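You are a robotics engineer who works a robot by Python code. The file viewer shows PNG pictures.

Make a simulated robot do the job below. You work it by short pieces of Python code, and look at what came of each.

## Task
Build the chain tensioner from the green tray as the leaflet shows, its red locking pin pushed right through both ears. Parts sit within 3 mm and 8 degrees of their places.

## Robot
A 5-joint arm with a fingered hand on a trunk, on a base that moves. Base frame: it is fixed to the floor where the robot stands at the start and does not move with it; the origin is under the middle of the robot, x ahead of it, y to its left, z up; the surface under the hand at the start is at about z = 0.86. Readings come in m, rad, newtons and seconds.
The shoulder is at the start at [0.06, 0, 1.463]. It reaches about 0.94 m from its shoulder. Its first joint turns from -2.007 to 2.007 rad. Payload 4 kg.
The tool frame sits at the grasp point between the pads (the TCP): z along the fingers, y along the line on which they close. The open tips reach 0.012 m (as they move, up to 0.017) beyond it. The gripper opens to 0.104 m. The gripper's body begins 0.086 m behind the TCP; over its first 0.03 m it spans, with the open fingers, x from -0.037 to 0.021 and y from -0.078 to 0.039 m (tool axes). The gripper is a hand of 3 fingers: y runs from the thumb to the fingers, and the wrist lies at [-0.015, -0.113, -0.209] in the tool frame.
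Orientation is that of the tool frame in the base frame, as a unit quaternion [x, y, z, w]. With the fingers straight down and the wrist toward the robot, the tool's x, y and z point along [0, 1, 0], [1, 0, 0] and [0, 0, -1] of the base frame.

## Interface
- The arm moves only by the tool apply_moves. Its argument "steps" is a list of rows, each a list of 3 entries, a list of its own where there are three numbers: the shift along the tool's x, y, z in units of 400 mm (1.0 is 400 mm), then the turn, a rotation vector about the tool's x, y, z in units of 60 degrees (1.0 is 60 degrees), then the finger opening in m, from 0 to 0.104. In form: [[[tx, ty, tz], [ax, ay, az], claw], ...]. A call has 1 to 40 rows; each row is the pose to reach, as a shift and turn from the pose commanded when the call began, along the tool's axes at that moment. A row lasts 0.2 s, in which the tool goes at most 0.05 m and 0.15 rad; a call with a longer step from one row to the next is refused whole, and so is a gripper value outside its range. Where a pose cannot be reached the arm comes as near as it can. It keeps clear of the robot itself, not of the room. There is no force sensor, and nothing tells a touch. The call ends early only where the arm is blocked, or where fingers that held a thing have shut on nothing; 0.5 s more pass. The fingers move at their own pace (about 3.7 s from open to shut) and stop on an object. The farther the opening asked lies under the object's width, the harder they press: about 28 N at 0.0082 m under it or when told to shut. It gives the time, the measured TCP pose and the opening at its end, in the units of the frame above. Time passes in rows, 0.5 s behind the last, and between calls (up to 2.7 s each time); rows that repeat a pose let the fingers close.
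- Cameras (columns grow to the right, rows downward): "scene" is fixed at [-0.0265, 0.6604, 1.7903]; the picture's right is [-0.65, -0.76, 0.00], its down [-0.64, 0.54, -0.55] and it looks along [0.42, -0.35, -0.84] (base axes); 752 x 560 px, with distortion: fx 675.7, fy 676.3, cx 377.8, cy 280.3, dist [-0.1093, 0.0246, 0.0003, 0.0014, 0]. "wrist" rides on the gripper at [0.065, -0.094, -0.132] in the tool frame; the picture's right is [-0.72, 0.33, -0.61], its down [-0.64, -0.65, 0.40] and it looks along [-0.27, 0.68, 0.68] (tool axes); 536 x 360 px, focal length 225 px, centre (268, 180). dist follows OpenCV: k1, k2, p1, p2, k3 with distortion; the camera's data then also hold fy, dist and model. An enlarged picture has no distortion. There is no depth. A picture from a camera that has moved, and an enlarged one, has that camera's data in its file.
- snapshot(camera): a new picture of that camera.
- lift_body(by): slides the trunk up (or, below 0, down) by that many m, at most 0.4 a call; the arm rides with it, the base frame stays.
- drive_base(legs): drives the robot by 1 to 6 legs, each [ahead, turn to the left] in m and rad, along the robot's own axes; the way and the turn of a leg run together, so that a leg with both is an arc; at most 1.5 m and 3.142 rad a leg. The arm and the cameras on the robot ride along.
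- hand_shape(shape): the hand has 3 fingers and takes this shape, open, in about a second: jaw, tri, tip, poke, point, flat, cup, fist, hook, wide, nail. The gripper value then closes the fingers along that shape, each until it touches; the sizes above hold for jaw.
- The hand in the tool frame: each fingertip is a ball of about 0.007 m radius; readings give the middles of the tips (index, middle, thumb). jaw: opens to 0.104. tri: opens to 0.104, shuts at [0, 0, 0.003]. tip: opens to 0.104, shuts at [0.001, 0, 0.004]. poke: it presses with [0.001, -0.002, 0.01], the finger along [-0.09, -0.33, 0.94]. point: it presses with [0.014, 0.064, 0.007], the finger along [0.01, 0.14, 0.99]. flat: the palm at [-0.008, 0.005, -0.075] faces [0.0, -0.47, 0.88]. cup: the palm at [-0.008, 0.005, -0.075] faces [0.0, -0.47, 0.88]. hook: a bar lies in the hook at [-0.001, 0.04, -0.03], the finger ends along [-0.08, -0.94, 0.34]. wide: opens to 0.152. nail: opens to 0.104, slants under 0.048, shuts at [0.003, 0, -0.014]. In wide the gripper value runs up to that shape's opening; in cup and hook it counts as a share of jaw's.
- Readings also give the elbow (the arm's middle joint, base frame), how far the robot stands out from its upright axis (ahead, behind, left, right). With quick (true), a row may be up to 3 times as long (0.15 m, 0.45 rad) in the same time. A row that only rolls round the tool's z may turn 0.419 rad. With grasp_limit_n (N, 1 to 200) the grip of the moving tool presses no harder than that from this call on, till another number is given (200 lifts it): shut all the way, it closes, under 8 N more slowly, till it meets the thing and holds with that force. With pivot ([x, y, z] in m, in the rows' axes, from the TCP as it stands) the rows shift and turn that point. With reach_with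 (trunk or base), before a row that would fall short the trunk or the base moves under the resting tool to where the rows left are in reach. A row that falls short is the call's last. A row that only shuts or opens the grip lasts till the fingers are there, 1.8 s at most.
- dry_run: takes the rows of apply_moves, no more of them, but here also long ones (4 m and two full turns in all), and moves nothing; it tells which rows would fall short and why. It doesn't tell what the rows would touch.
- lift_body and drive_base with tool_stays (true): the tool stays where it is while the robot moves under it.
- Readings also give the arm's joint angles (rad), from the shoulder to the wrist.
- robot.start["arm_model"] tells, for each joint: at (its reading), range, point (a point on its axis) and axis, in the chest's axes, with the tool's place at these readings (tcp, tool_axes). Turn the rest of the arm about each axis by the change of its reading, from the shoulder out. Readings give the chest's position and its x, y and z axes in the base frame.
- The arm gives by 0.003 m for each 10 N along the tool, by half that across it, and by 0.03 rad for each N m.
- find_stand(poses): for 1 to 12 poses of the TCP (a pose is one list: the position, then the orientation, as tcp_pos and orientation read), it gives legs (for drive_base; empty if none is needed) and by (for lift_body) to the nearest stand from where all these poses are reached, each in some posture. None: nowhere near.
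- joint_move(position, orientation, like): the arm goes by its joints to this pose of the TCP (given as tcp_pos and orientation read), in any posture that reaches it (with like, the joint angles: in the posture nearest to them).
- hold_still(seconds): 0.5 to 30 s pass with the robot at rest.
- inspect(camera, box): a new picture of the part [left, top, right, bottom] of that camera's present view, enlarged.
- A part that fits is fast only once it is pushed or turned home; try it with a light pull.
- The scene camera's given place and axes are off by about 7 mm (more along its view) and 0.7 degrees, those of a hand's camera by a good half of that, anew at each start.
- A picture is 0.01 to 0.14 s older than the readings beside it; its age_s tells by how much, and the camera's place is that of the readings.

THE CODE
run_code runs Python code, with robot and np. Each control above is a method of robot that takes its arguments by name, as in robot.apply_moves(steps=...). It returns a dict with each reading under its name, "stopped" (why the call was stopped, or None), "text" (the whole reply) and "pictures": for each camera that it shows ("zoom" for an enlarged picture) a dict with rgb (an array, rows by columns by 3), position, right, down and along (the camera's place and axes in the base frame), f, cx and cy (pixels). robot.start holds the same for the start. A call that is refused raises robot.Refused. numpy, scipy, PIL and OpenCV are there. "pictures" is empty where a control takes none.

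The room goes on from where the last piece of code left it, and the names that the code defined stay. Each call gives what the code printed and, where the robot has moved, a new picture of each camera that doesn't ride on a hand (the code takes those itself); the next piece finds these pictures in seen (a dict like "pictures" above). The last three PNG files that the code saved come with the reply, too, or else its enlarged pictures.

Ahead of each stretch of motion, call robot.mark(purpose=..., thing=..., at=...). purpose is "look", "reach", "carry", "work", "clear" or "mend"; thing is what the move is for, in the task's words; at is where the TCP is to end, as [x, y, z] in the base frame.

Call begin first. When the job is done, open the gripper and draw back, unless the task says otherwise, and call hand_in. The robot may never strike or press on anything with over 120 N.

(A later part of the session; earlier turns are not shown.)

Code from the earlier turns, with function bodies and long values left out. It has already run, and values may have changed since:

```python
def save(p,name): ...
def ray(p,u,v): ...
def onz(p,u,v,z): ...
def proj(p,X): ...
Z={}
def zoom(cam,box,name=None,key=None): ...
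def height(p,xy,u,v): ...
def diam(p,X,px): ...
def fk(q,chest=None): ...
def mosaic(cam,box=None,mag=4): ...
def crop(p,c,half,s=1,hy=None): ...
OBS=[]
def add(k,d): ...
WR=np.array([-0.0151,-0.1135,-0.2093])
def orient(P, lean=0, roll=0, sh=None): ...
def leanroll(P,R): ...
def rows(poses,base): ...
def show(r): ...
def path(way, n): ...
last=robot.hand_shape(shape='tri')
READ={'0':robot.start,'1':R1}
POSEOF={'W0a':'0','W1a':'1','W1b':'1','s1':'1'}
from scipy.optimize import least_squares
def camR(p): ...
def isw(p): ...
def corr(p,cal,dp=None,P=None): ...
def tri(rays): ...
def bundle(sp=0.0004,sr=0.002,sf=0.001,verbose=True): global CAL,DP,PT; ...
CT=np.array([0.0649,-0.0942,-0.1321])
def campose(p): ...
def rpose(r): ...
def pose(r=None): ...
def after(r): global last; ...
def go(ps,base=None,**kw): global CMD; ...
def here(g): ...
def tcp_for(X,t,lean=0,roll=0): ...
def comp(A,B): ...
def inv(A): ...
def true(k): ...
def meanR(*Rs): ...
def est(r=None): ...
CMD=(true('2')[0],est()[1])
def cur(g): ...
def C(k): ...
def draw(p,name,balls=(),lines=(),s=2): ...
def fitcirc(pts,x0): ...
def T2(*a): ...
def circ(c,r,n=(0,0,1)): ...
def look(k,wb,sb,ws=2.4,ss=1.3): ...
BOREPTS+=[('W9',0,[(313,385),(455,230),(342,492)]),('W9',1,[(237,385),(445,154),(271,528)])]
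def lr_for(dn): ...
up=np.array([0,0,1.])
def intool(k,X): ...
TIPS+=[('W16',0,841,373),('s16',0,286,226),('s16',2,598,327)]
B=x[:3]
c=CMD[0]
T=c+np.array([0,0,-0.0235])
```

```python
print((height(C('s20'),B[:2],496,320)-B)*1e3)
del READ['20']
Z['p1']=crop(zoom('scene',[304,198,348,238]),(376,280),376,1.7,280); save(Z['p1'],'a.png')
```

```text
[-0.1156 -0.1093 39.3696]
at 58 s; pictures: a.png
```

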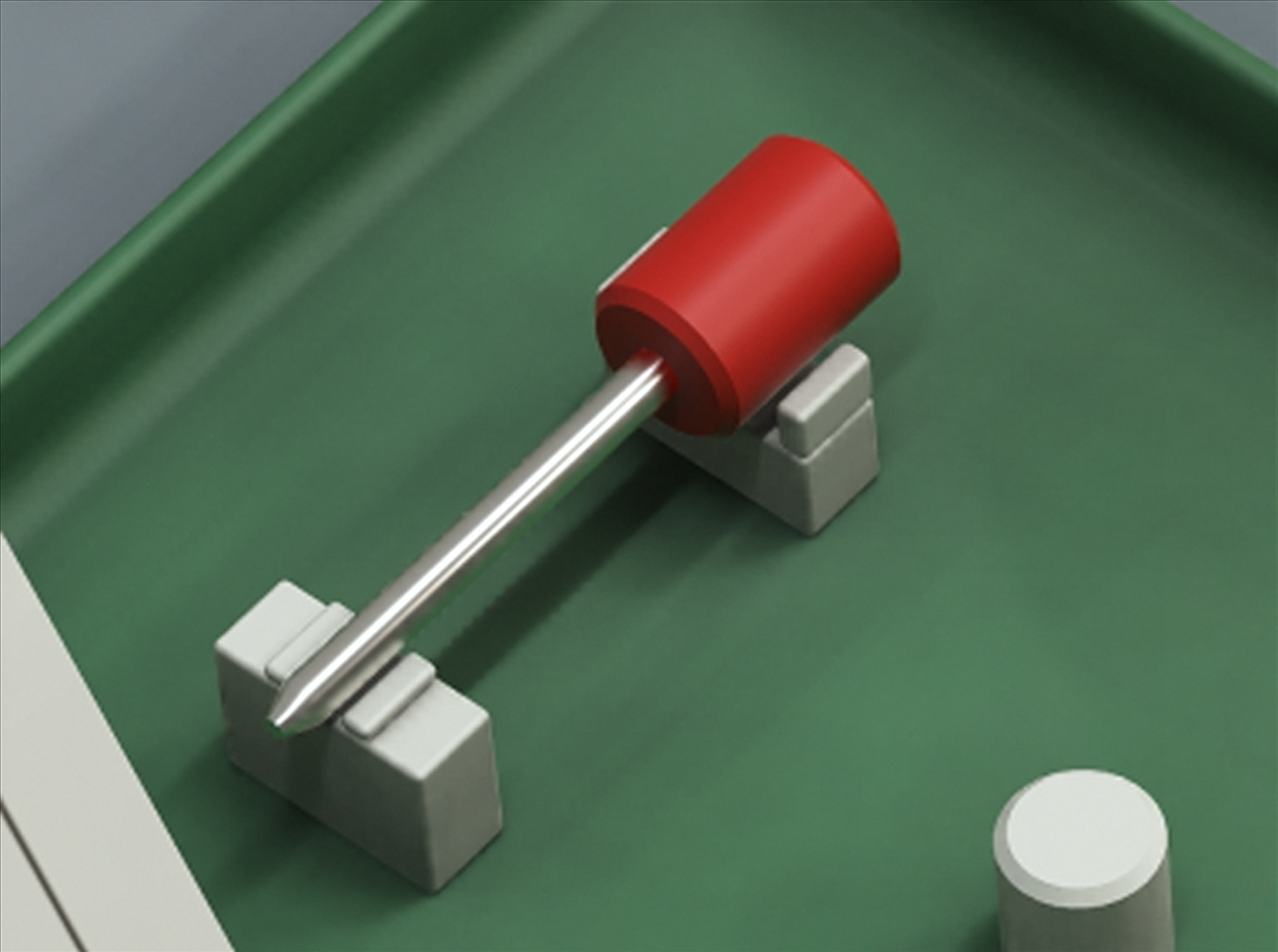

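```python
c=C('p1'); zt=0.8662
A1=onz(c,434,895,zt);A2=onz(c,504,832,zt);A3=onz(c,229,762,zt);B1=onz(c,813,537,zt);B2=onz(c,880,477,zt)
print(A1,A2,A3,B1,B2)
print('A top',height(c,A1[:2],421,779)[2]-zt,'B top',height(c,B1[:2],806,461)[2]-zt,'lip',height(c,B1[:2],803,421)[2]-zt,height(c,B2[:2],868,356)[2]-zt)
ea=(A1+A2-B1-B2);ea/=np.linalg.norm(ea);eb=np.cross(ea,up); print('az',np.degrees(np.arctan2(ea[1],ea[0])),'width',(A3-A1)@eb)
mid=(A1+A3)/2
def onplane(c,u,v,p0,n):
    o,d=ray(c,u,v); return o+d*((p0-o)@n)/(d@n)
tip=onplane(c,277,727,mid,eb); hf=onplane(c,656,372,mid,eb); print(tip,hf)
zp=(tip[2]+hf[2])/2
for n,X in dict(tip=tip,A1=A1,A2=A2,B1=B1,B2=B2).items(): print(n,(X-hf)@ea*1e3,(X-hf)@eb*1e3,(X-hf)[2]*1e3)
def pinlines(hf,d):
    return [circ(hf,0.002,d),circ(hf,0.0058,d),circ(hf-d*0.0012,0.007,d),circ(hf-d*0.0188,0.007,d),circ(hf+d*0.0385,0.002,d),circ(hf+d*0.042,0.0008,d),[hf-d*0.02,hf+d*0.042]]
L=pinlines(hf,ea)+[[B1,B2,B2+up*0.013,B1+up*0.013,B1]]
draw(c,'a.png',lines=L,s=0.8);draw(C('W16'),'b.png',lines=L,s=0.8);draw(crop(C('W5b'),(470,60),66,3,60),'c.png',lines=L,s=2)
```

```text
[0.5732 0.293  0.8662] [0.5745 0.2857 0.8662] [0.5924 0.2972 0.8662] [0.5816 0.2519 0.8662] [0.5828 0.2447 0.8662]
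A top 0.013717256973014402 B top 0.008901167322941661 lip 0.013534122791603043 0.01409990532248484
az 101.49610842232616 width 0.01967138672774653
[0.582  0.2989 0.8821] [0.5903 0.2584 0.8823]
tip 41.324149569434205 -1.1599333146712476e-13 -0.20039555043649404
A1 37.357318235704206 -9.835693363873318 -16.097578486283236
A2 29.91067511261155 -10.02194269012443 -16.097578486283236
B1 -4.641049425210475 -9.829170842220966 -16.097578486283236
B2 -11.967344183192107 -10.02846521177689 -16.097578486283236
at 58 s; pictures: a.png, b.png, c.png
```

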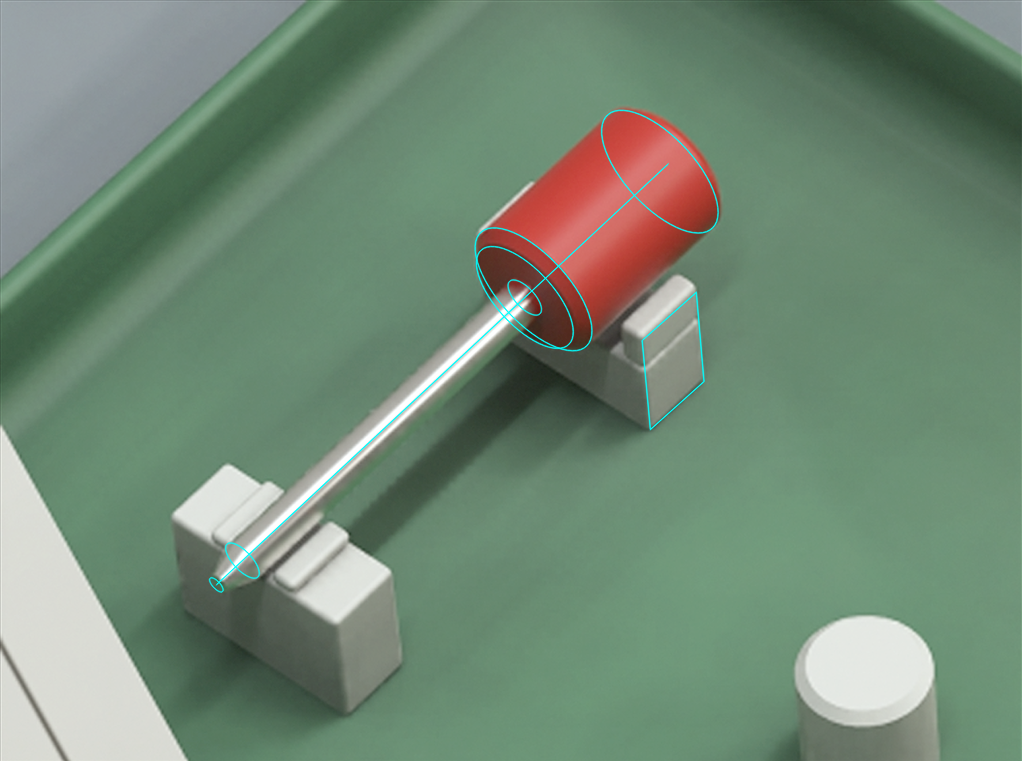

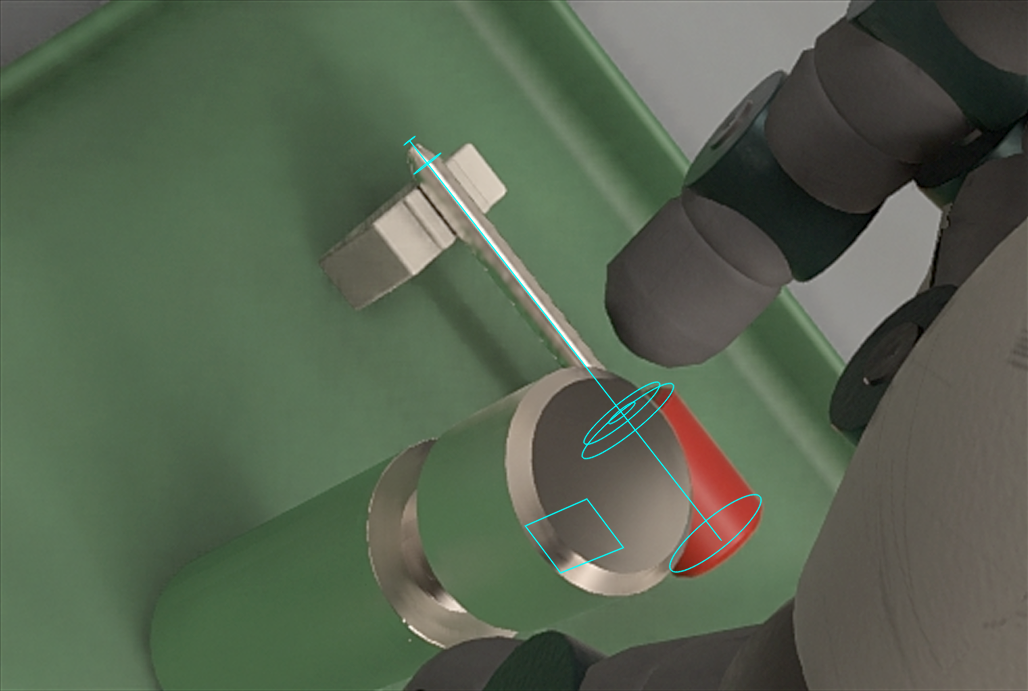

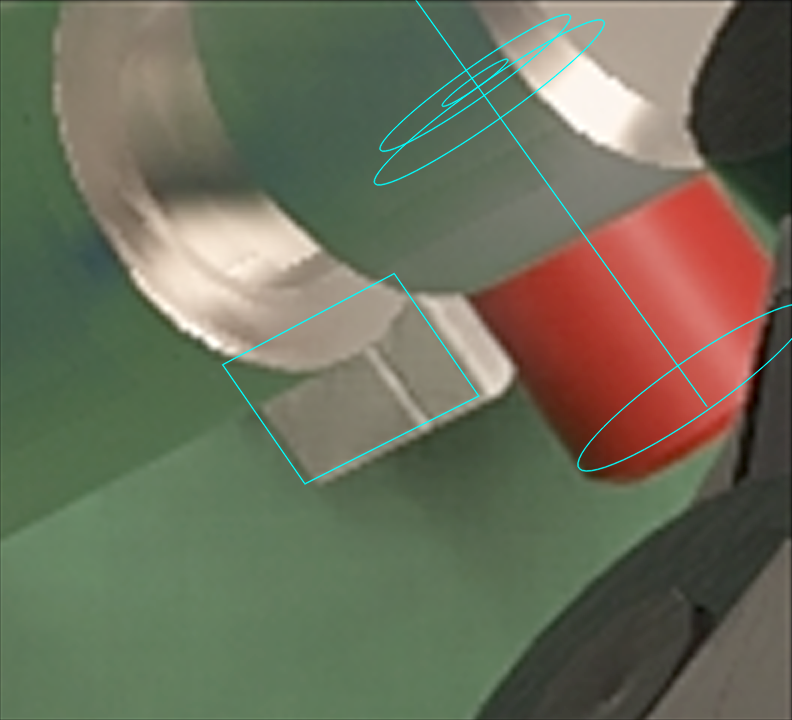

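```python
HF=hf-ea*0.0005+np.array([0,0,-0.0003])
Gp=HF-ea*0.0157+up*0.0007
PINCH=np.array([0.0005,-0.0013,0.0034])
def f_(x):
    P=tcp_for(Gp,PINCH,*x); y=orient(P,*x)[:,1]; return [y@ea,y[2]]
LRp=least_squares(f_,[0,0]).x; Tp=tcp_for(Gp,PINCH,*LRp); Rp=orient(Tp,*LRp); print(LRp,Tp,Rp)
dT=Rp.T@ea; tipT=Rp.T@(HF+ea*0.0415-Tp); print(dT,tipT)
a1=PT['c1']-PT['c2']+PT['c4']-PT['c3']; a2=np.cross(PT['c3']-PT['c2']+PT['c4']-PT['c1'],up); a3=PT['fH']-PT['nH']
print([np.degrees(np.arctan2(a[1],a[0])) for a in(a1,a2,a3)])
az=np.radians(13.15); HA=np.array([np.cos(az),np.sin(az),0]); HB=np.cross(up,HA); HR=np.array([HA,HB,up])
print(HR@(PT['nH']-B)*1e3,HR@(PT['fH']-B)*1e3)
def pinpose(tipW,d=None,x0=(0.5,2.0)):
    d=HA if d is None else d
    s=least_squares(lambda x:orient(tcp_for(tipW,tipT,*x),*x)@dT-d,x0); return [*tcp_for(tipW,tipT,*s.x),*s.x]
for s_ in(-0.02,0,0.0415):
    w=pinpose(PT['nH']+HA*s_); R=orient(w[:3],*w[3:]); print(np.array(w),HR@R@CT,HR@R@WR)
print(HR@R)
c=CMD[0]; T=Tp-np.array([0.0001,-0.0009,0.0003])
ps=path([cur(0.03),[c[0]+0.004,c[1]-0.001,0.98,0,0,0.03],[c[0]+0.06,c[1]-0.01,0.99,*(LRp*0.2),0.028],[0.54,0.252,0.95,*(LRp*0.9),0.026],[T[0]-0.002,T[1],0.912,*LRp,0.026],[*T,*LRp,0.026]],21)
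print(robot.dry_run(steps=rows(ps,CMD))['text'])
w=pinpose(PT['nH']-HA*0.012)
ps2=path([[*T,*LRp,0],[0.45,0.24,1.02,0.3,0.9,0],[*w,0]],15)
print(robot.dry_run(steps=rows(ps+ps2,CMD))['text'])
```

```text
[-0.0132  0.2324] [0.595  0.2418 0.886 ] [[-0.1973  0.9799 -0.0281]
 [ 0.9701  0.1993  0.1382]
 [ 0.141  -0.     -0.99  ]]
[0.99  0.    0.141] [ 0.057  -0.0013  0.0122]
[np.float64(13.306881261604477), np.float64(13.155782659196166), np.float64(13.074423423896217)]
[-16.8088  -9.1677  19.9589] [11.9786 -9.2057 19.9281]
[0.2308 0.2546 0.9452 0.4974 2.3668] [ 0.0456 -0.026   0.1667] [-0.0445 -0.0561  0.2276]
[0.2502 0.2591 0.9452 0.5028 2.321 ] [ 0.0456 -0.0246  0.1669] [-0.0445 -0.0542  0.228 ]
[0.2906 0.2686 0.9453 0.5108 2.2406] [ 0.0456 -0.0223  0.1672] [-0.0445 -0.051   0.2288]
[[ 0.99    0.      0.141 ]
 [-0.0935 -0.7485  0.6565]
 [ 0.1056 -0.6632 -0.741 ]]
every row is in reach
fingertips at the last pose, as now bent (base frame): [[0.617, 0.246, 0.882], [0.594, 0.225, 0.933], [0.573, 0.237, 0.883]]
every row is in reach
fingertips at the last pose, as now bent (base frame): [[0.242, 0.243, 0.926], [0.23, 0.224, 0.981], [0.235, 0.275, 0.957]]
at 58 s; pictures: scene
```

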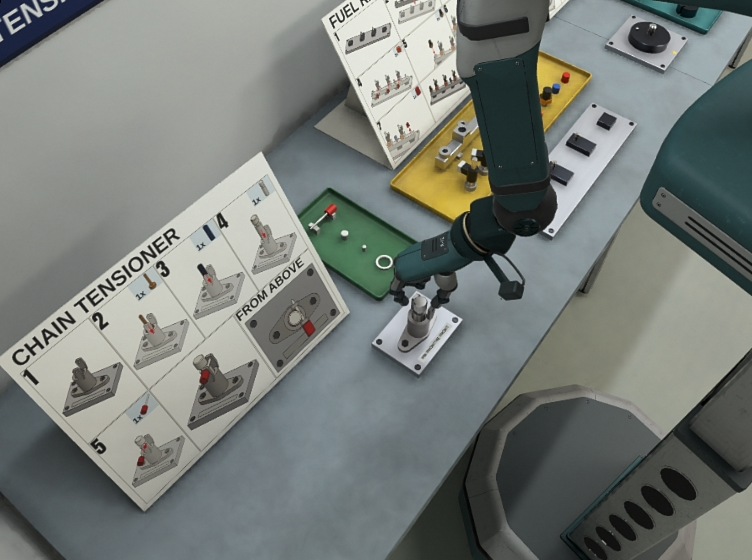

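```python
robot.mark(purpose='reach',thing='red locking pin in the green tray',at=T.tolist())
ps=path([cur(0.03),[c[0]+0.002,c[1]-0.001,0.981,0,0,0.03],[c[0]+0.06,c[1]-0.01,0.992,*(LRp*0.2),0.028],[0.54,0.252,0.95,*(LRp*0.9),0.026],[T[0]-0.002,T[1],0.912,*LRp,0.026],[*T,*LRp,0.026]],23)
go(ps,CMD)
look('21',[195,180,305,254],[300,185,370,240])
```

```text
{'stopped': None, 'clock': 63.4, 'tcp_pos': [0.596, 0.2404, 0.8861], 'orientation': [0.631, 0.772, 0.045, -0.054], 'gripper_width': 0.0263, 'fingertips': [[0.0002, 0.0207, 0.0031], [-0.0079, -0.0035, -0.0465], [0.0014, -0.0207, 0.0026]], 'joint angles': [-0.384, 1.576, 0.0, 1.307, 0.0, -0.401, 0.232], 'chest position': [-0.0, 0.0011, 1.4628]}
P [0.5954 0.241  0.8875] err mm cam [ 0.5664 -1.7276  1.8073] read [ 1.1343 -2.3272  0.4069] fk [-0.1503 -1.0715 -0.1546]
rot mrad [ 1.4397 -0.6973 -0.2289] [-0.4803 -1.4586 -1.8991] [ 0.0085 -0.6765 -2.9312]
at 63 s; pictures: scene, a.png, b.png
```

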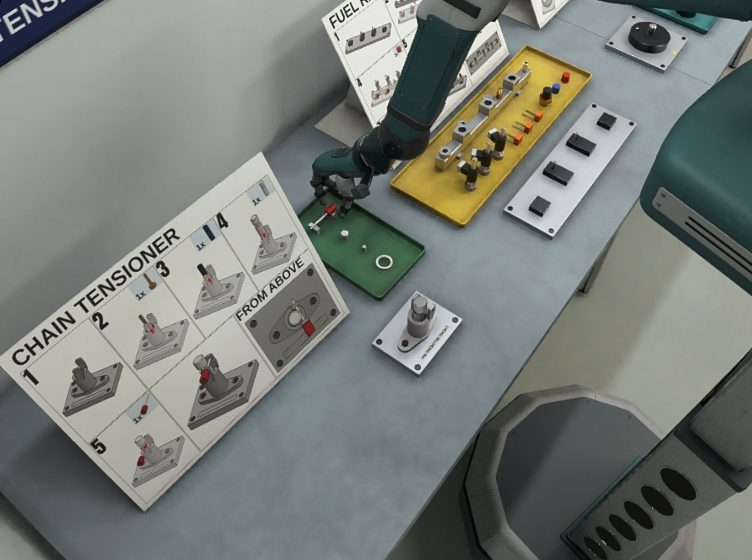

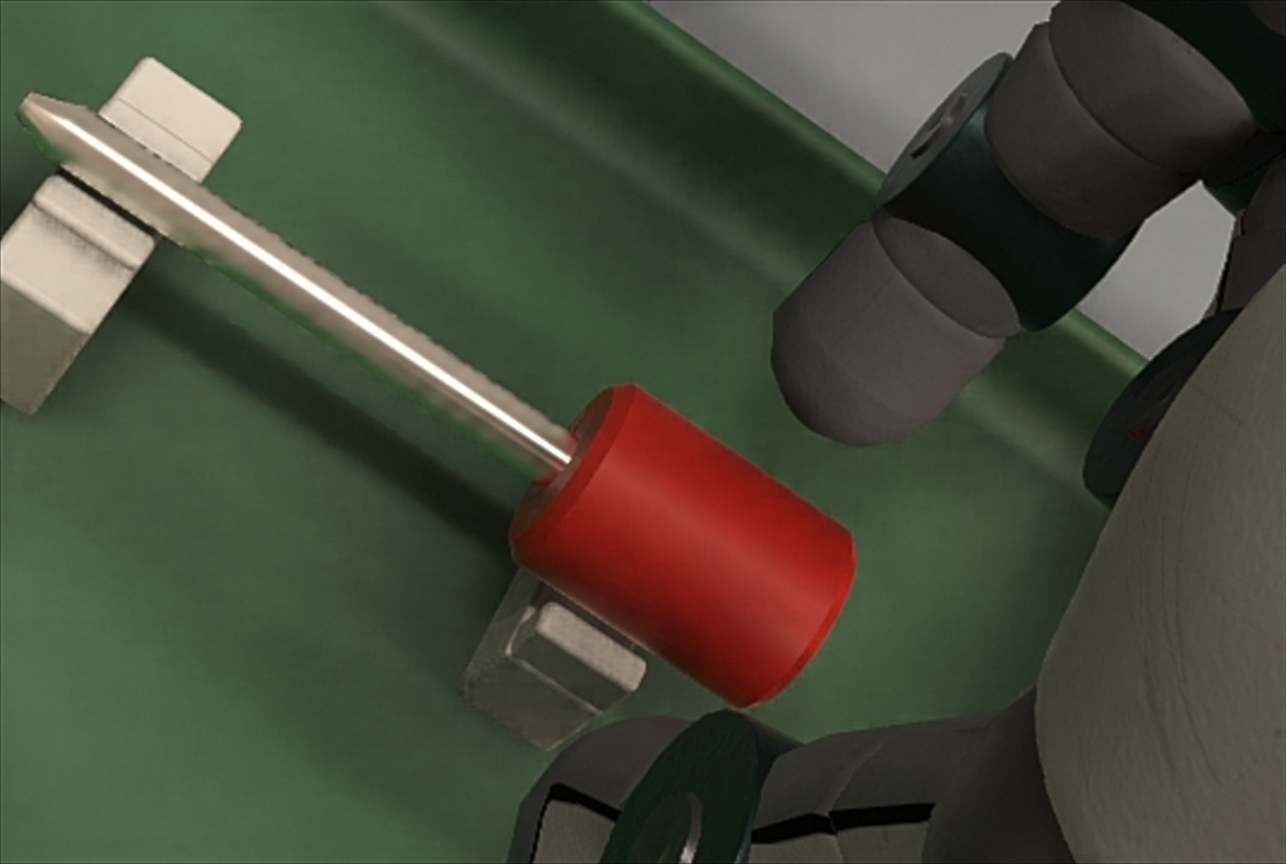

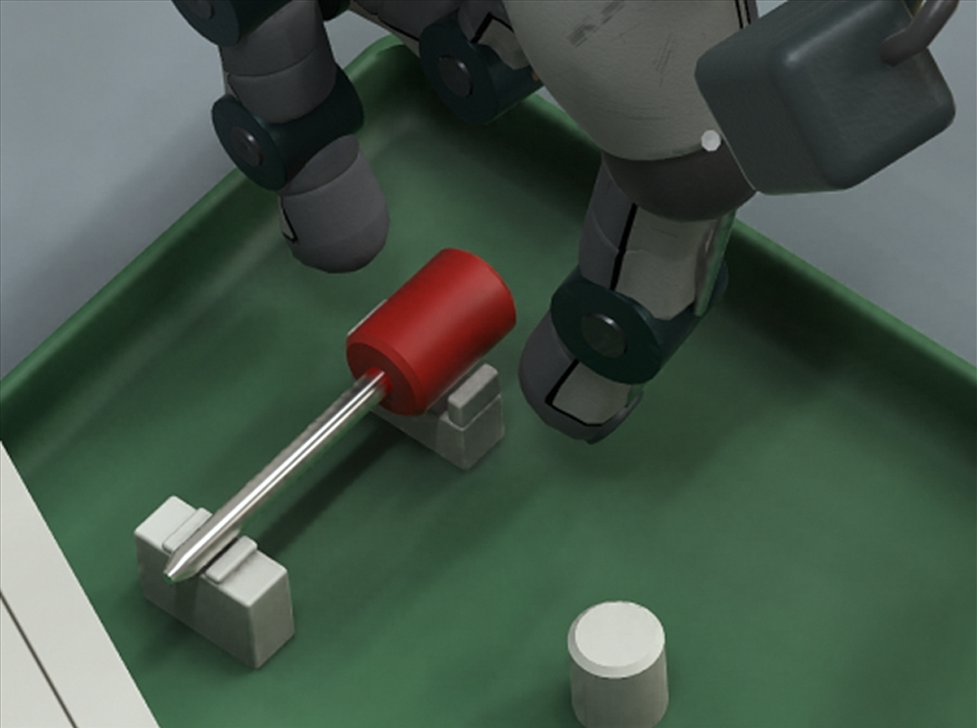

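```python
add('W21',dict(pintip=(24,102),hf=(562,458),rB=(90,335),rD=(32,418),rE=(148,55),B1=(459,692),B2=(548,752)))
add('p1',dict(pintip=(277,727),hf=(656,372),B1=(813,537),B2=(880,477)))
TIPS+=[('W21',0,860,357),('s21',0,336,221),('s21',2,580,381)]
sd=bundle(sp=0.0007,verbose=False); print(CAL*1e3,DP['21']*1e3,(true('21')[0]-CMD[0])*1e3)
P,R=true('21'); E=np.array([ea,eb,up]); print(PT['hf'],PT['pintip'],E@(PT['pintip']-PT['hf'])*1e3)
tp=P+np.array(last['fingertips'])[[0,2]]@R.T
print((tp-PT['hf'])@E.T*1e3, E@(P+R@PINCH-PT['hf'])*1e3)
X,e=T2(('W21',860,357),('s21',336,221)); print(E@(X-PT['hf'])*1e3,e)
for k,n in(('W21','a.png'),('s21','b.png')): draw(C(k),n,[(t,0.007) for t in tp],[tp]+pinlines(PT['hf'],ea),0.8)
```

```text
[ 5.7551 -6.4435 -4.8502  3.2701  3.4229 -3.1244 10.2132 -6.949   1.3319  1.065  -2.3592 -2.9795 -0.0208  0.1513] [ 0.2181  0.0001 -0.4552 -0.838   0.3754 -0.7944] [-0.2716 -1.3522  1.0129]
[0.5917 0.2576 0.8813] [0.5824 0.2985 0.8823] [41.8867 -0.9081  1.0117]
[[-15.8346  20.3483   2.3957]
 [-14.7512 -21.0533   3.0195]] [-15.5125  -1.6517   2.1191]
[-16.313   21.5861   0.2623] [np.float64(0.0003408776429430393), np.float64(0.0003408776429427011)]
at 63 s; pictures: a.png, b.png
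```

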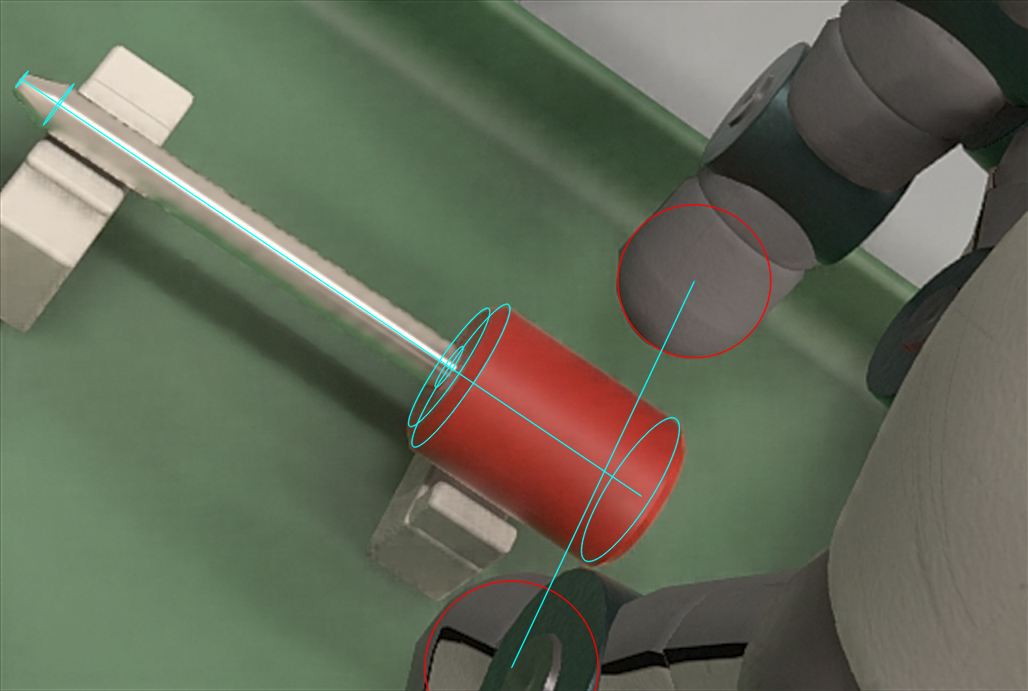

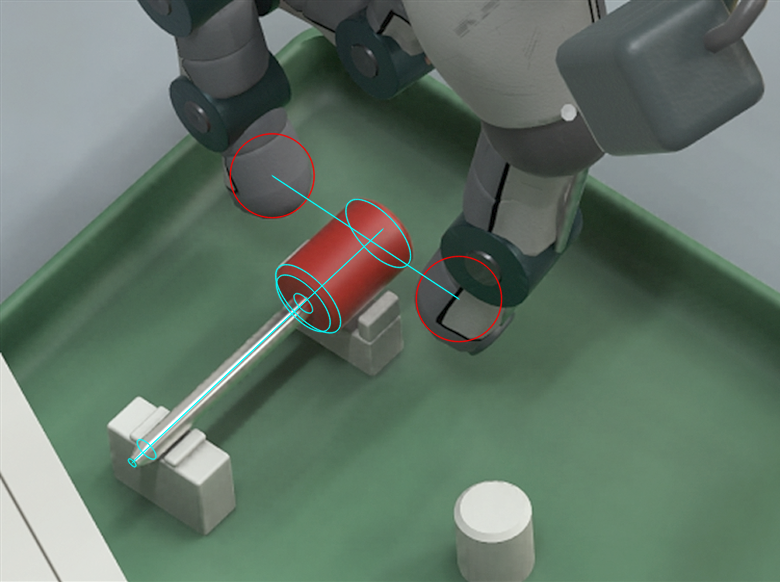

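```python
OBS[:]=[o for o in OBS if o[1]!='hf']
T=CMD[0]+eb*0.0006-up*0.0004; R=orient(T,*LRp)
robot.mark(purpose='reach',thing='red locking pin in the green tray',at=T.tolist())
go([(T,R,0.026),(T,R,0.0),(T,R,0.0)],CMD,grasp_limit_n=8)
look('22',[185,175,305,256],[300,185,370,240]); del READ['22']
```

```text
{'stopped': None, 'clock': 65.1, 'tcp_pos': [0.5963, 0.2406, 0.8852], 'orientation': [0.631, 0.772, 0.045, -0.053], 'gripper_width': 0.0069, 'fingertips': [[0.0014, 0.0113, 0.0038], [-0.0081, -0.0028, -0.0526], [0.001, -0.0132, 0.0036]], 'joint angles': [-0.384, 1.576, 0.0, 1.306, 0.0, -0.4, 0.232], 'chest position': [-0.0, 0.0008, 1.4628]}
P [0.5958 0.2407 0.8863] err mm cam [ 0.3554 -2.1072  1.0469] read [ 0.8463 -2.2467 -0.0931] fk [-0.4293 -1.3662  0.3725]
rot mrad [ 1.7141 -2.1411 -1.0072] [-1.7424 -3.0051 -1.7993] [ 0.0085 -0.6765 -2.7418]
at 65 s; pictures: scene, a.png, b.png
```

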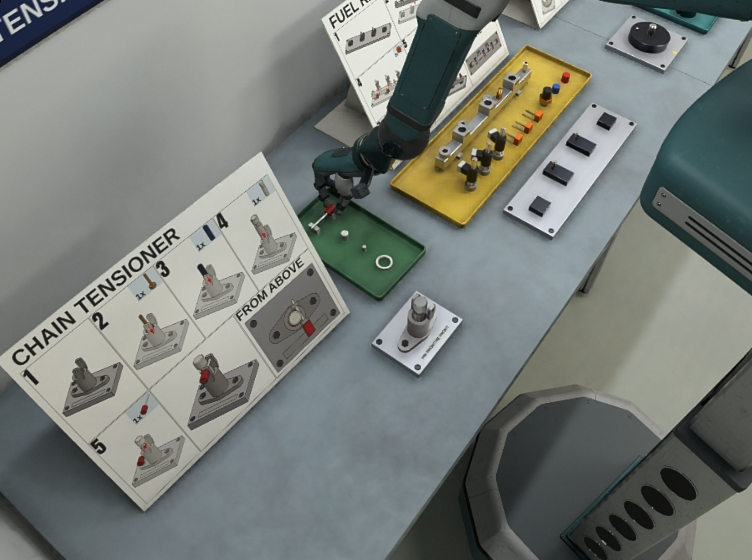

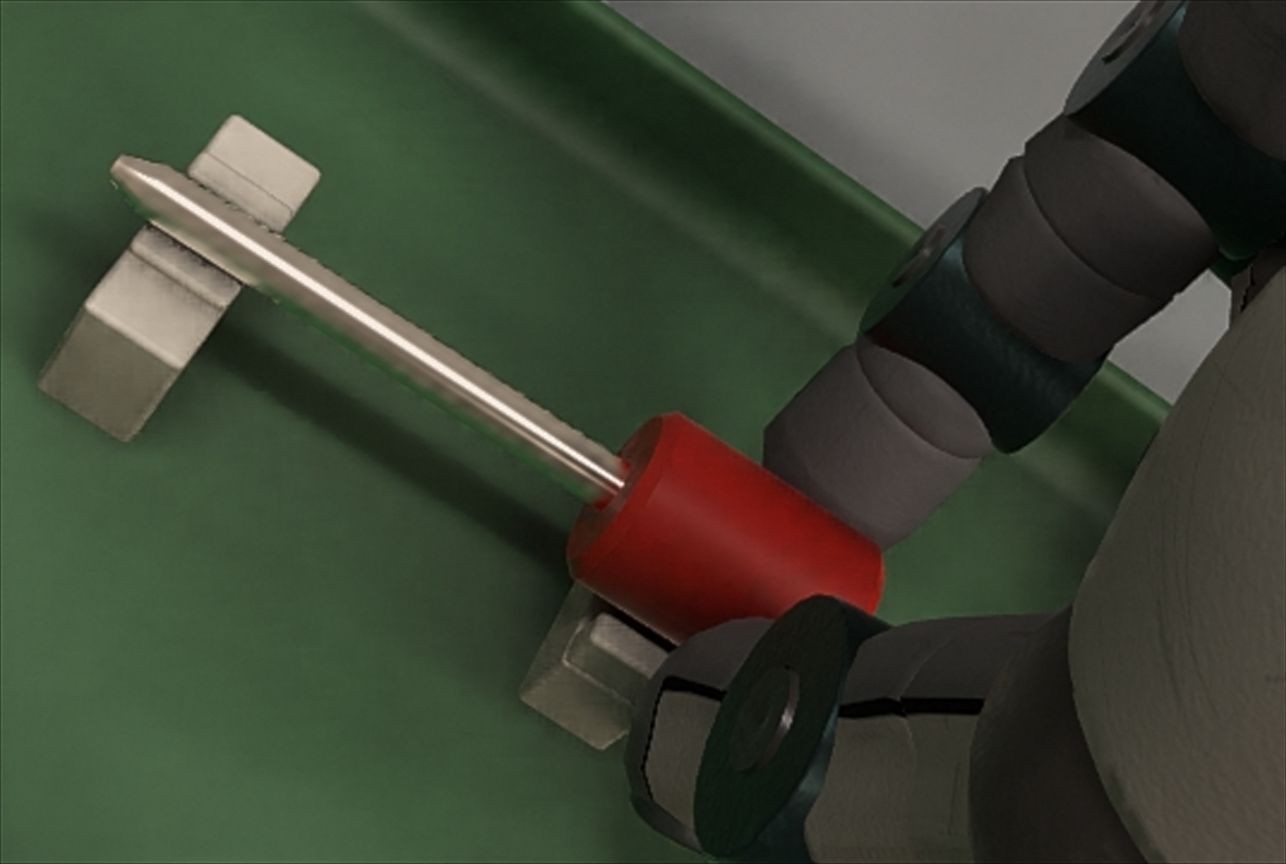

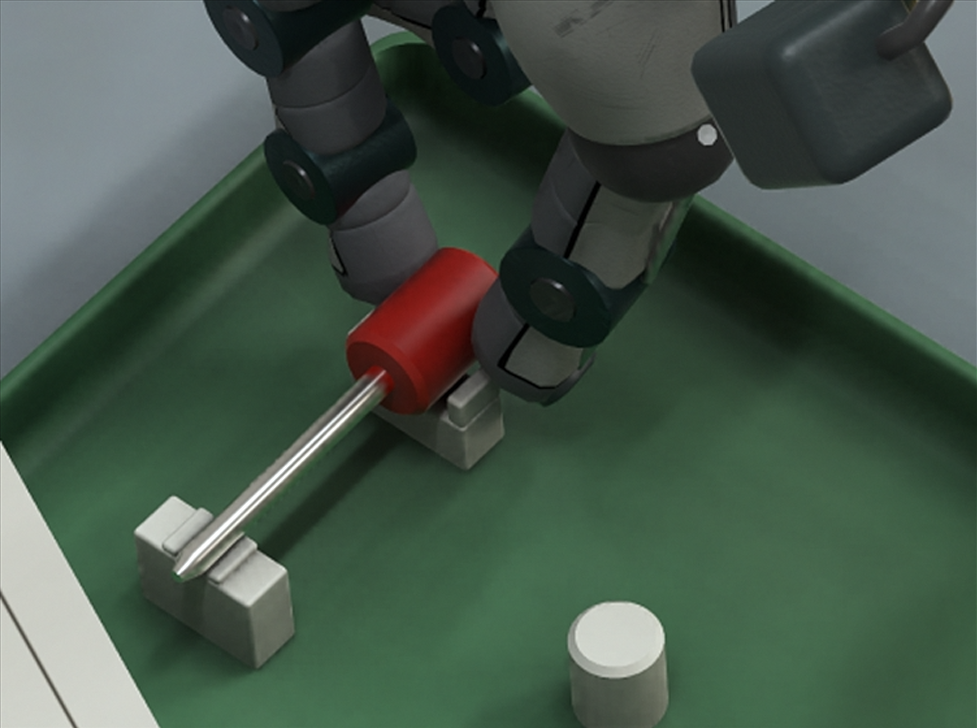

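```python
T=CMD[0]+up*0.018
robot.mark(purpose='carry',thing='red locking pin out of its cradle',at=T.tolist())
go(path([cur(0),[*T,*LRp,0]],5),CMD)
look('23',[185,175,305,256],[300,185,370,240]); del READ['23']
```

```text
{'stopped': None, 'clock': 66.4, 'tcp_pos': [0.5955, 0.2412, 0.9047], 'orientation': [0.631, 0.772, 0.045, -0.053], 'gripper_width': 0.0072, 'fingertips': [[0.0014, 0.0113, 0.0038], [-0.0086, -0.0032, -0.0542], [0.001, -0.0132, 0.0036]], 'joint angles': [-0.384, 1.522, 0.0, 1.365, 0.0, -0.407, 0.232], 'chest position': [-0.0, 0.0009, 1.4628]}
P [0.5947 0.2421 0.9052] err mm cam [-0.7956 -0.7225  1.9495] read [ 0.0463 -1.6467  1.4069] fk [-0.0963 -1.1317  0.3431]
rot mrad [ 0.8584 -1.9513 -1.9492] [-1.7424 -3.0051 -1.7993] [ 0.7601 -2.53   -2.7421]
at 66 s; pictures: scene, a.png, b.png
```

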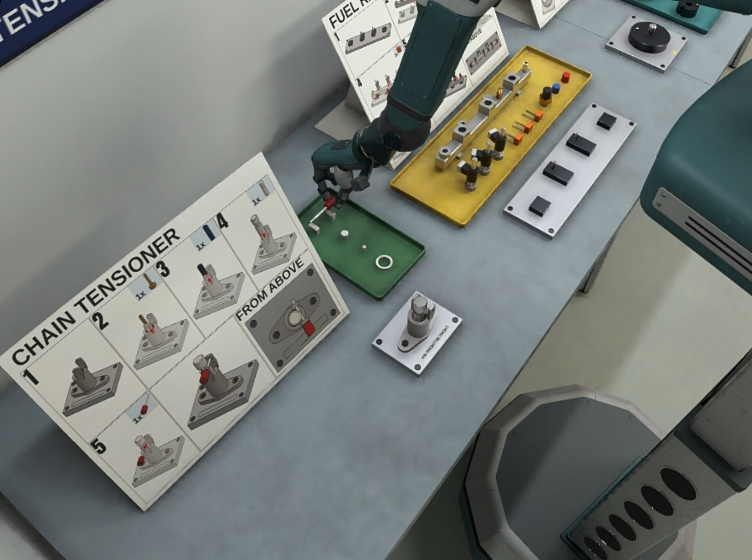

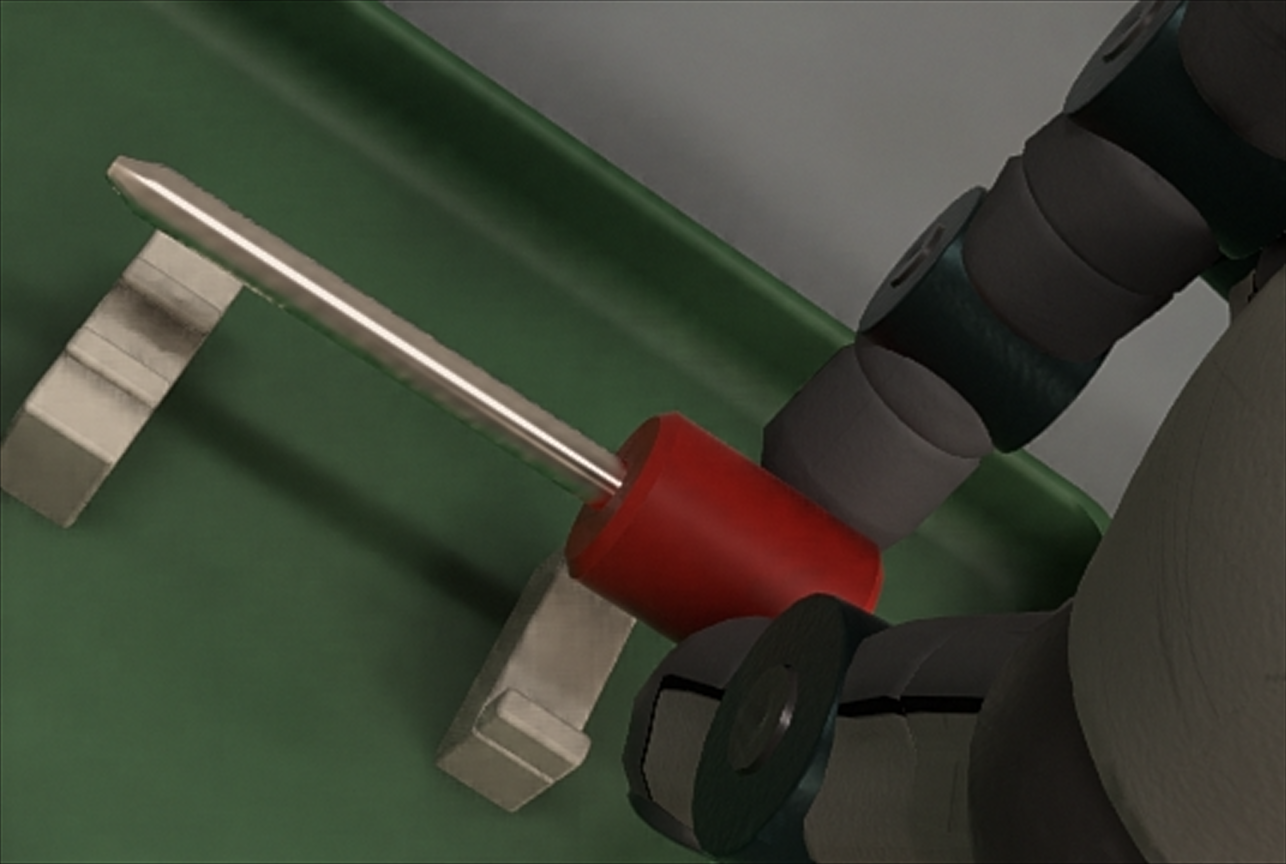

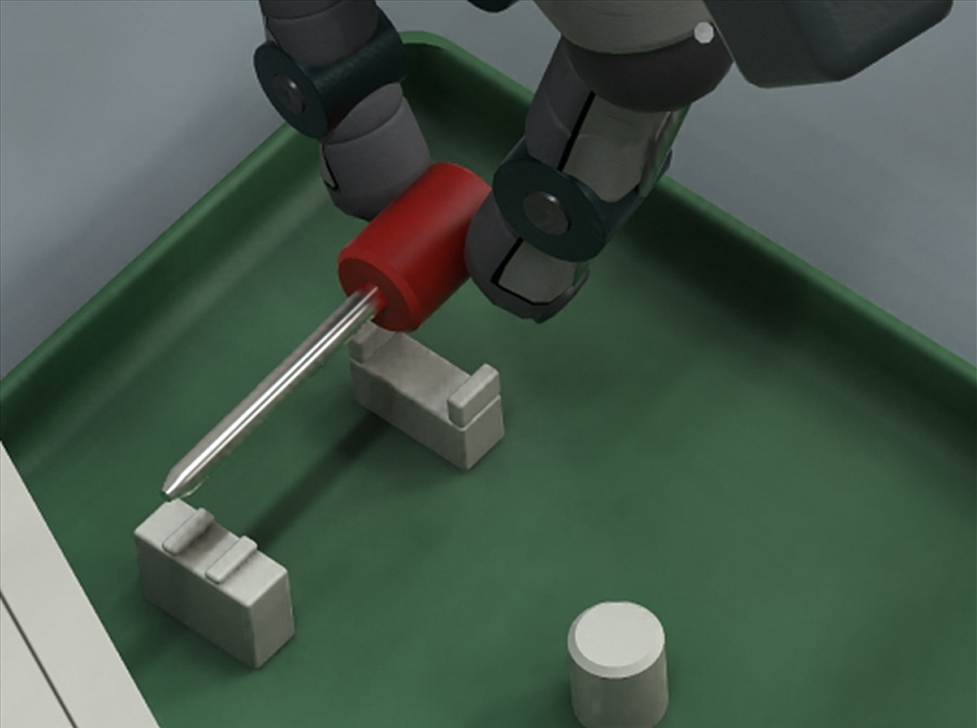

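```python
sd=bundle(sp=0.0007,verbose=False); x,f=fitcirc(BOREPTS,[*B,0.0117,0.017]); B=x[:3]; print(CAL*1e3,B)
dT=np.array([0.99,-0.016,0.145]);dT/=np.linalg.norm(dT); tipT=np.array([0.0012,-0.001,0.0042])+dT*0.0568
w=pinpose(PT['nH']-HA*0.011); print(w)
c=CMD[0]
ps=path([cur(0),[c[0]-0.035,0.238,0.952,0.05,0.4,0],[0.41,0.222,0.998,0.28,1.25,0],[0.285,0.222,0.985,0.46,2.1,0],[w[0]-0.003,w[1]-0.01,w[2]+0.01,w[3],w[4]-0.01,0],[*w,0]],28)
md=1
for P,R,g in ps:
    for s_ in np.linspace(0,1,8):
        X=P+R@(tipT*s_); dd=np.hypot(max(0,np.linalg.norm((X-B)[:2])-0.022),max(0,X[2]-0.963)); md=min(md,dd)
    print(np.round((P+R@tipT-B)@HR.T*1e3),end=' ')
print('min clearance',md)
d=robot.dry_run(steps=rows(ps,CMD)); print(d['text'])
if md>0.004 and 'every row' in d['text']:
    robot.mark(purpose='carry',thing='red locking pin to the front ear',at=[float(v) for v in w[:3]])
    go(ps,CMD)
    look('24',[120,120,310,250],[395,285,490,355])
```

```text
[ 5.6896 -6.442  -4.8602  3.2712  3.3541 -3.147  10.1997 -6.9787  1.294   1.0749 -2.3673 -2.9957 -0.0201  0.1509] [0.3205 0.2887 0.9232]
[np.float64(0.23912566760873968), np.float64(0.25683507950644824), np.float64(0.9454424259247443), np.float64(0.508160618143119), np.float64(2.3636014170123167)]
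[256. -49. -22.] [254. -48. -17.] [251. -48.  -9.] [246. -47.   2.] [239. -47.  15.] [231. -46.  28.] [221. -45.  37.] [210. -44.  47.] [197. -44.  56.] [182. -45.  66.] [166. -45.  74.] [150. -46.  80.] [133. -47.  84.] [116. -47.  85.] [100. -47.  84.] [ 84. -48.  82.] [ 67. -49.  79.] [ 51. -50.  75.] [ 35. -51.  71.] [ 20. -51.  66.] [  5. -50.  62.] [-11. -44.  55.] [-24. -36.  47.] [-31. -27.  39.] [-33. -20.  32.] [-32. -15.  26.] [-29. -11.  22.] [-28.  -9.  20.] min clearance 0.007304586310824028
every row is in reach
fingertips at the last pose, as now bent (base frame): [[0.242, 0.252, 0.934], [0.231, 0.221, 0.985], [0.237, 0.268, 0.951]]
{'stopped': None, 'clock': 72.3, 'tcp_pos': [0.2397, 0.2565, 0.946], 'orientation': [0.927, 0.072, 0.025, -0.366], 'gripper_width': 0.0072, 'fingertips': [[0.0014, 0.0113, 0.0038], [-0.0086, -0.0032, -0.0542], [0.001, -0.0132, 0.0036]], 'joint angles': [-0.916, 1.3, 0.0, 2.208, 0.0, -0.506, 2.367], 'chest position': [-0.0001, 0.0012, 1.4628]}
P [0.2413 0.2581 0.9453] err mm cam [ 2.1895  1.2395 -0.1437] read [ 0.5743 -0.3351  0.5576] fk [ 0.465   1.1291 -0.4167]
rot mrad [ 2.7897 -3.0088 -4.023 ] [ 2.3448 -2.5597 -3.0449] [ 1.8101 -0.7063 -4.4324]
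at 72 s; pictures: scene, a.png, b.png
```

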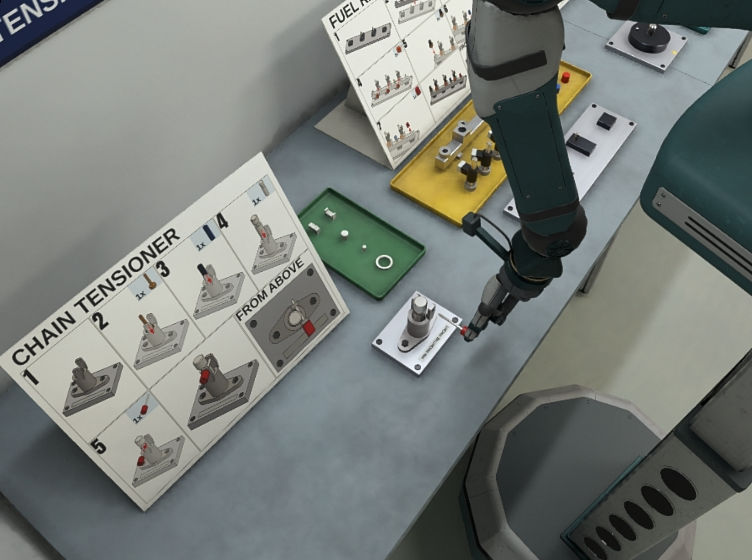

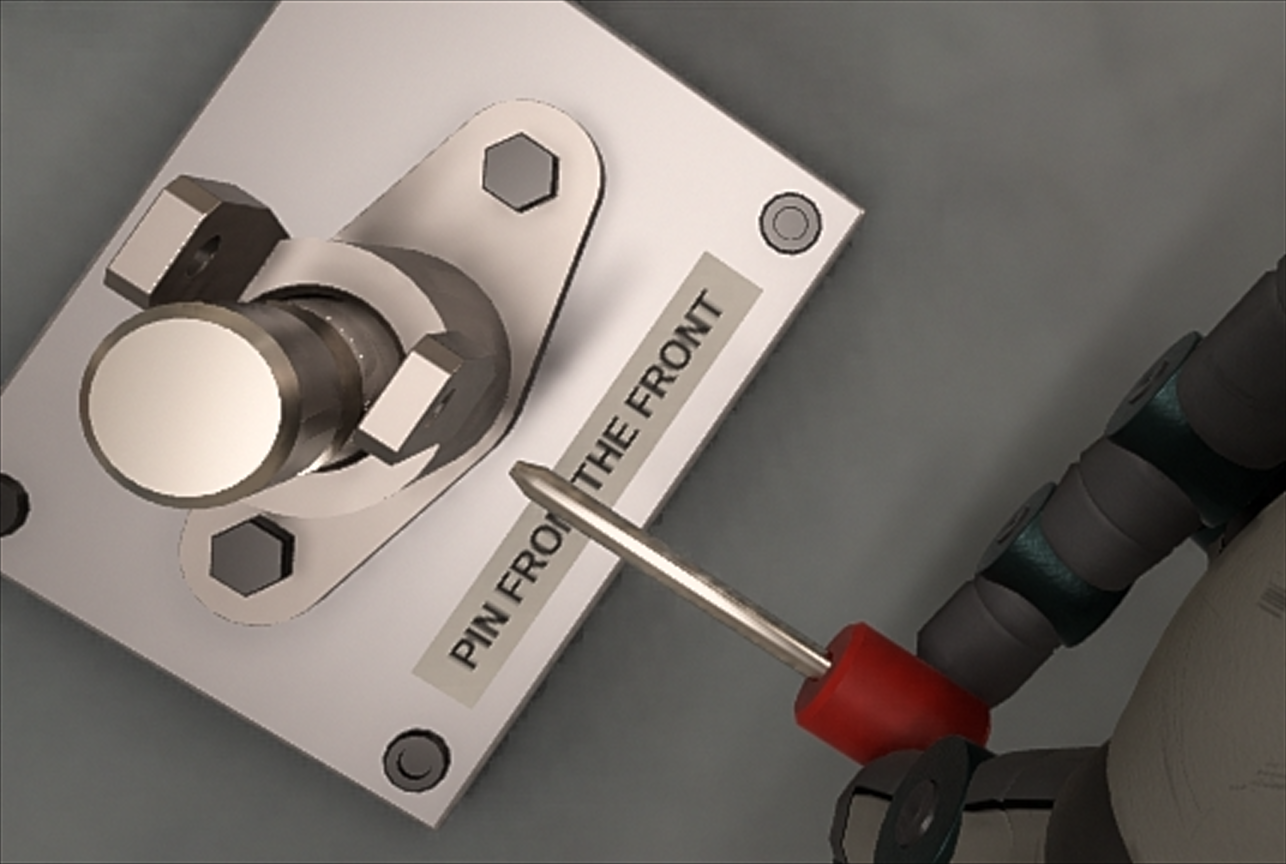

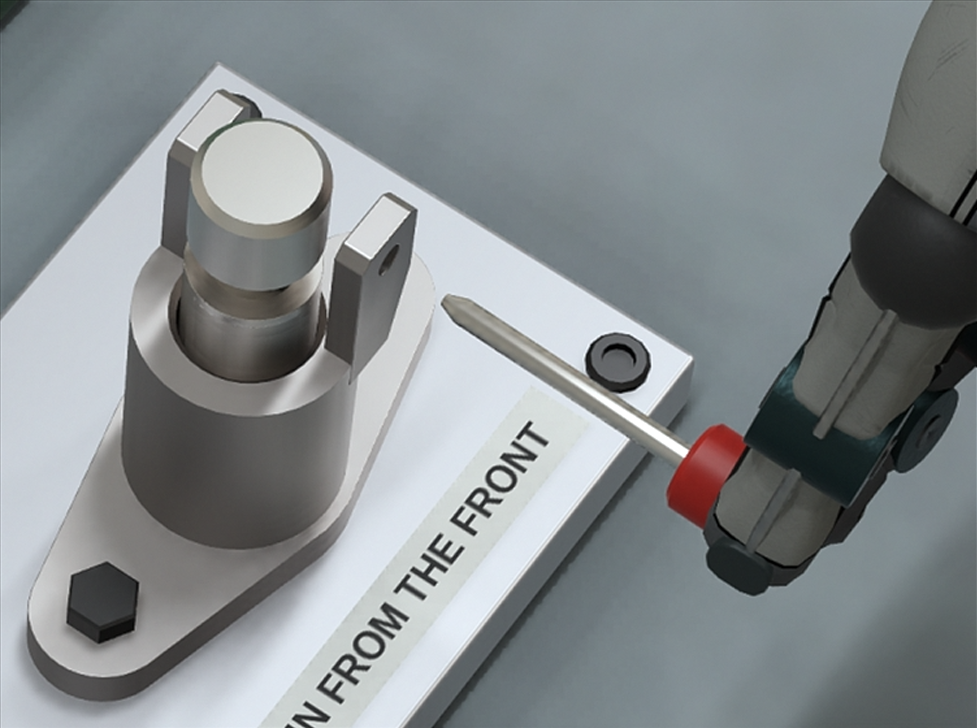

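```python
add('W24',dict(fOL=(107,268),fIL=(151,294),fIR=(207,214),fOR=(165,188),nIL=(359,429),nOL=(395,452),nOR=(452,375),nIR=(416,352),nH=(443,404),fH=(203,257),c2=(864,212),c3=(436,829),s2=(789,223),s3=(414,761)))
Z['W24b']=crop(zoom('wrist',[160,160,255,232]),(268,180),268,2.4,180); POSEOF['W24b']='24'; save(Z['W24b'],'a.png')
Z['s24b']=crop(zoom('scene',[424,302,472,338]),(376,280),376,1.5,280); save(Z['s24b'],'b.png')
```

```text
at 72 s; pictures: a.png, b.png
```

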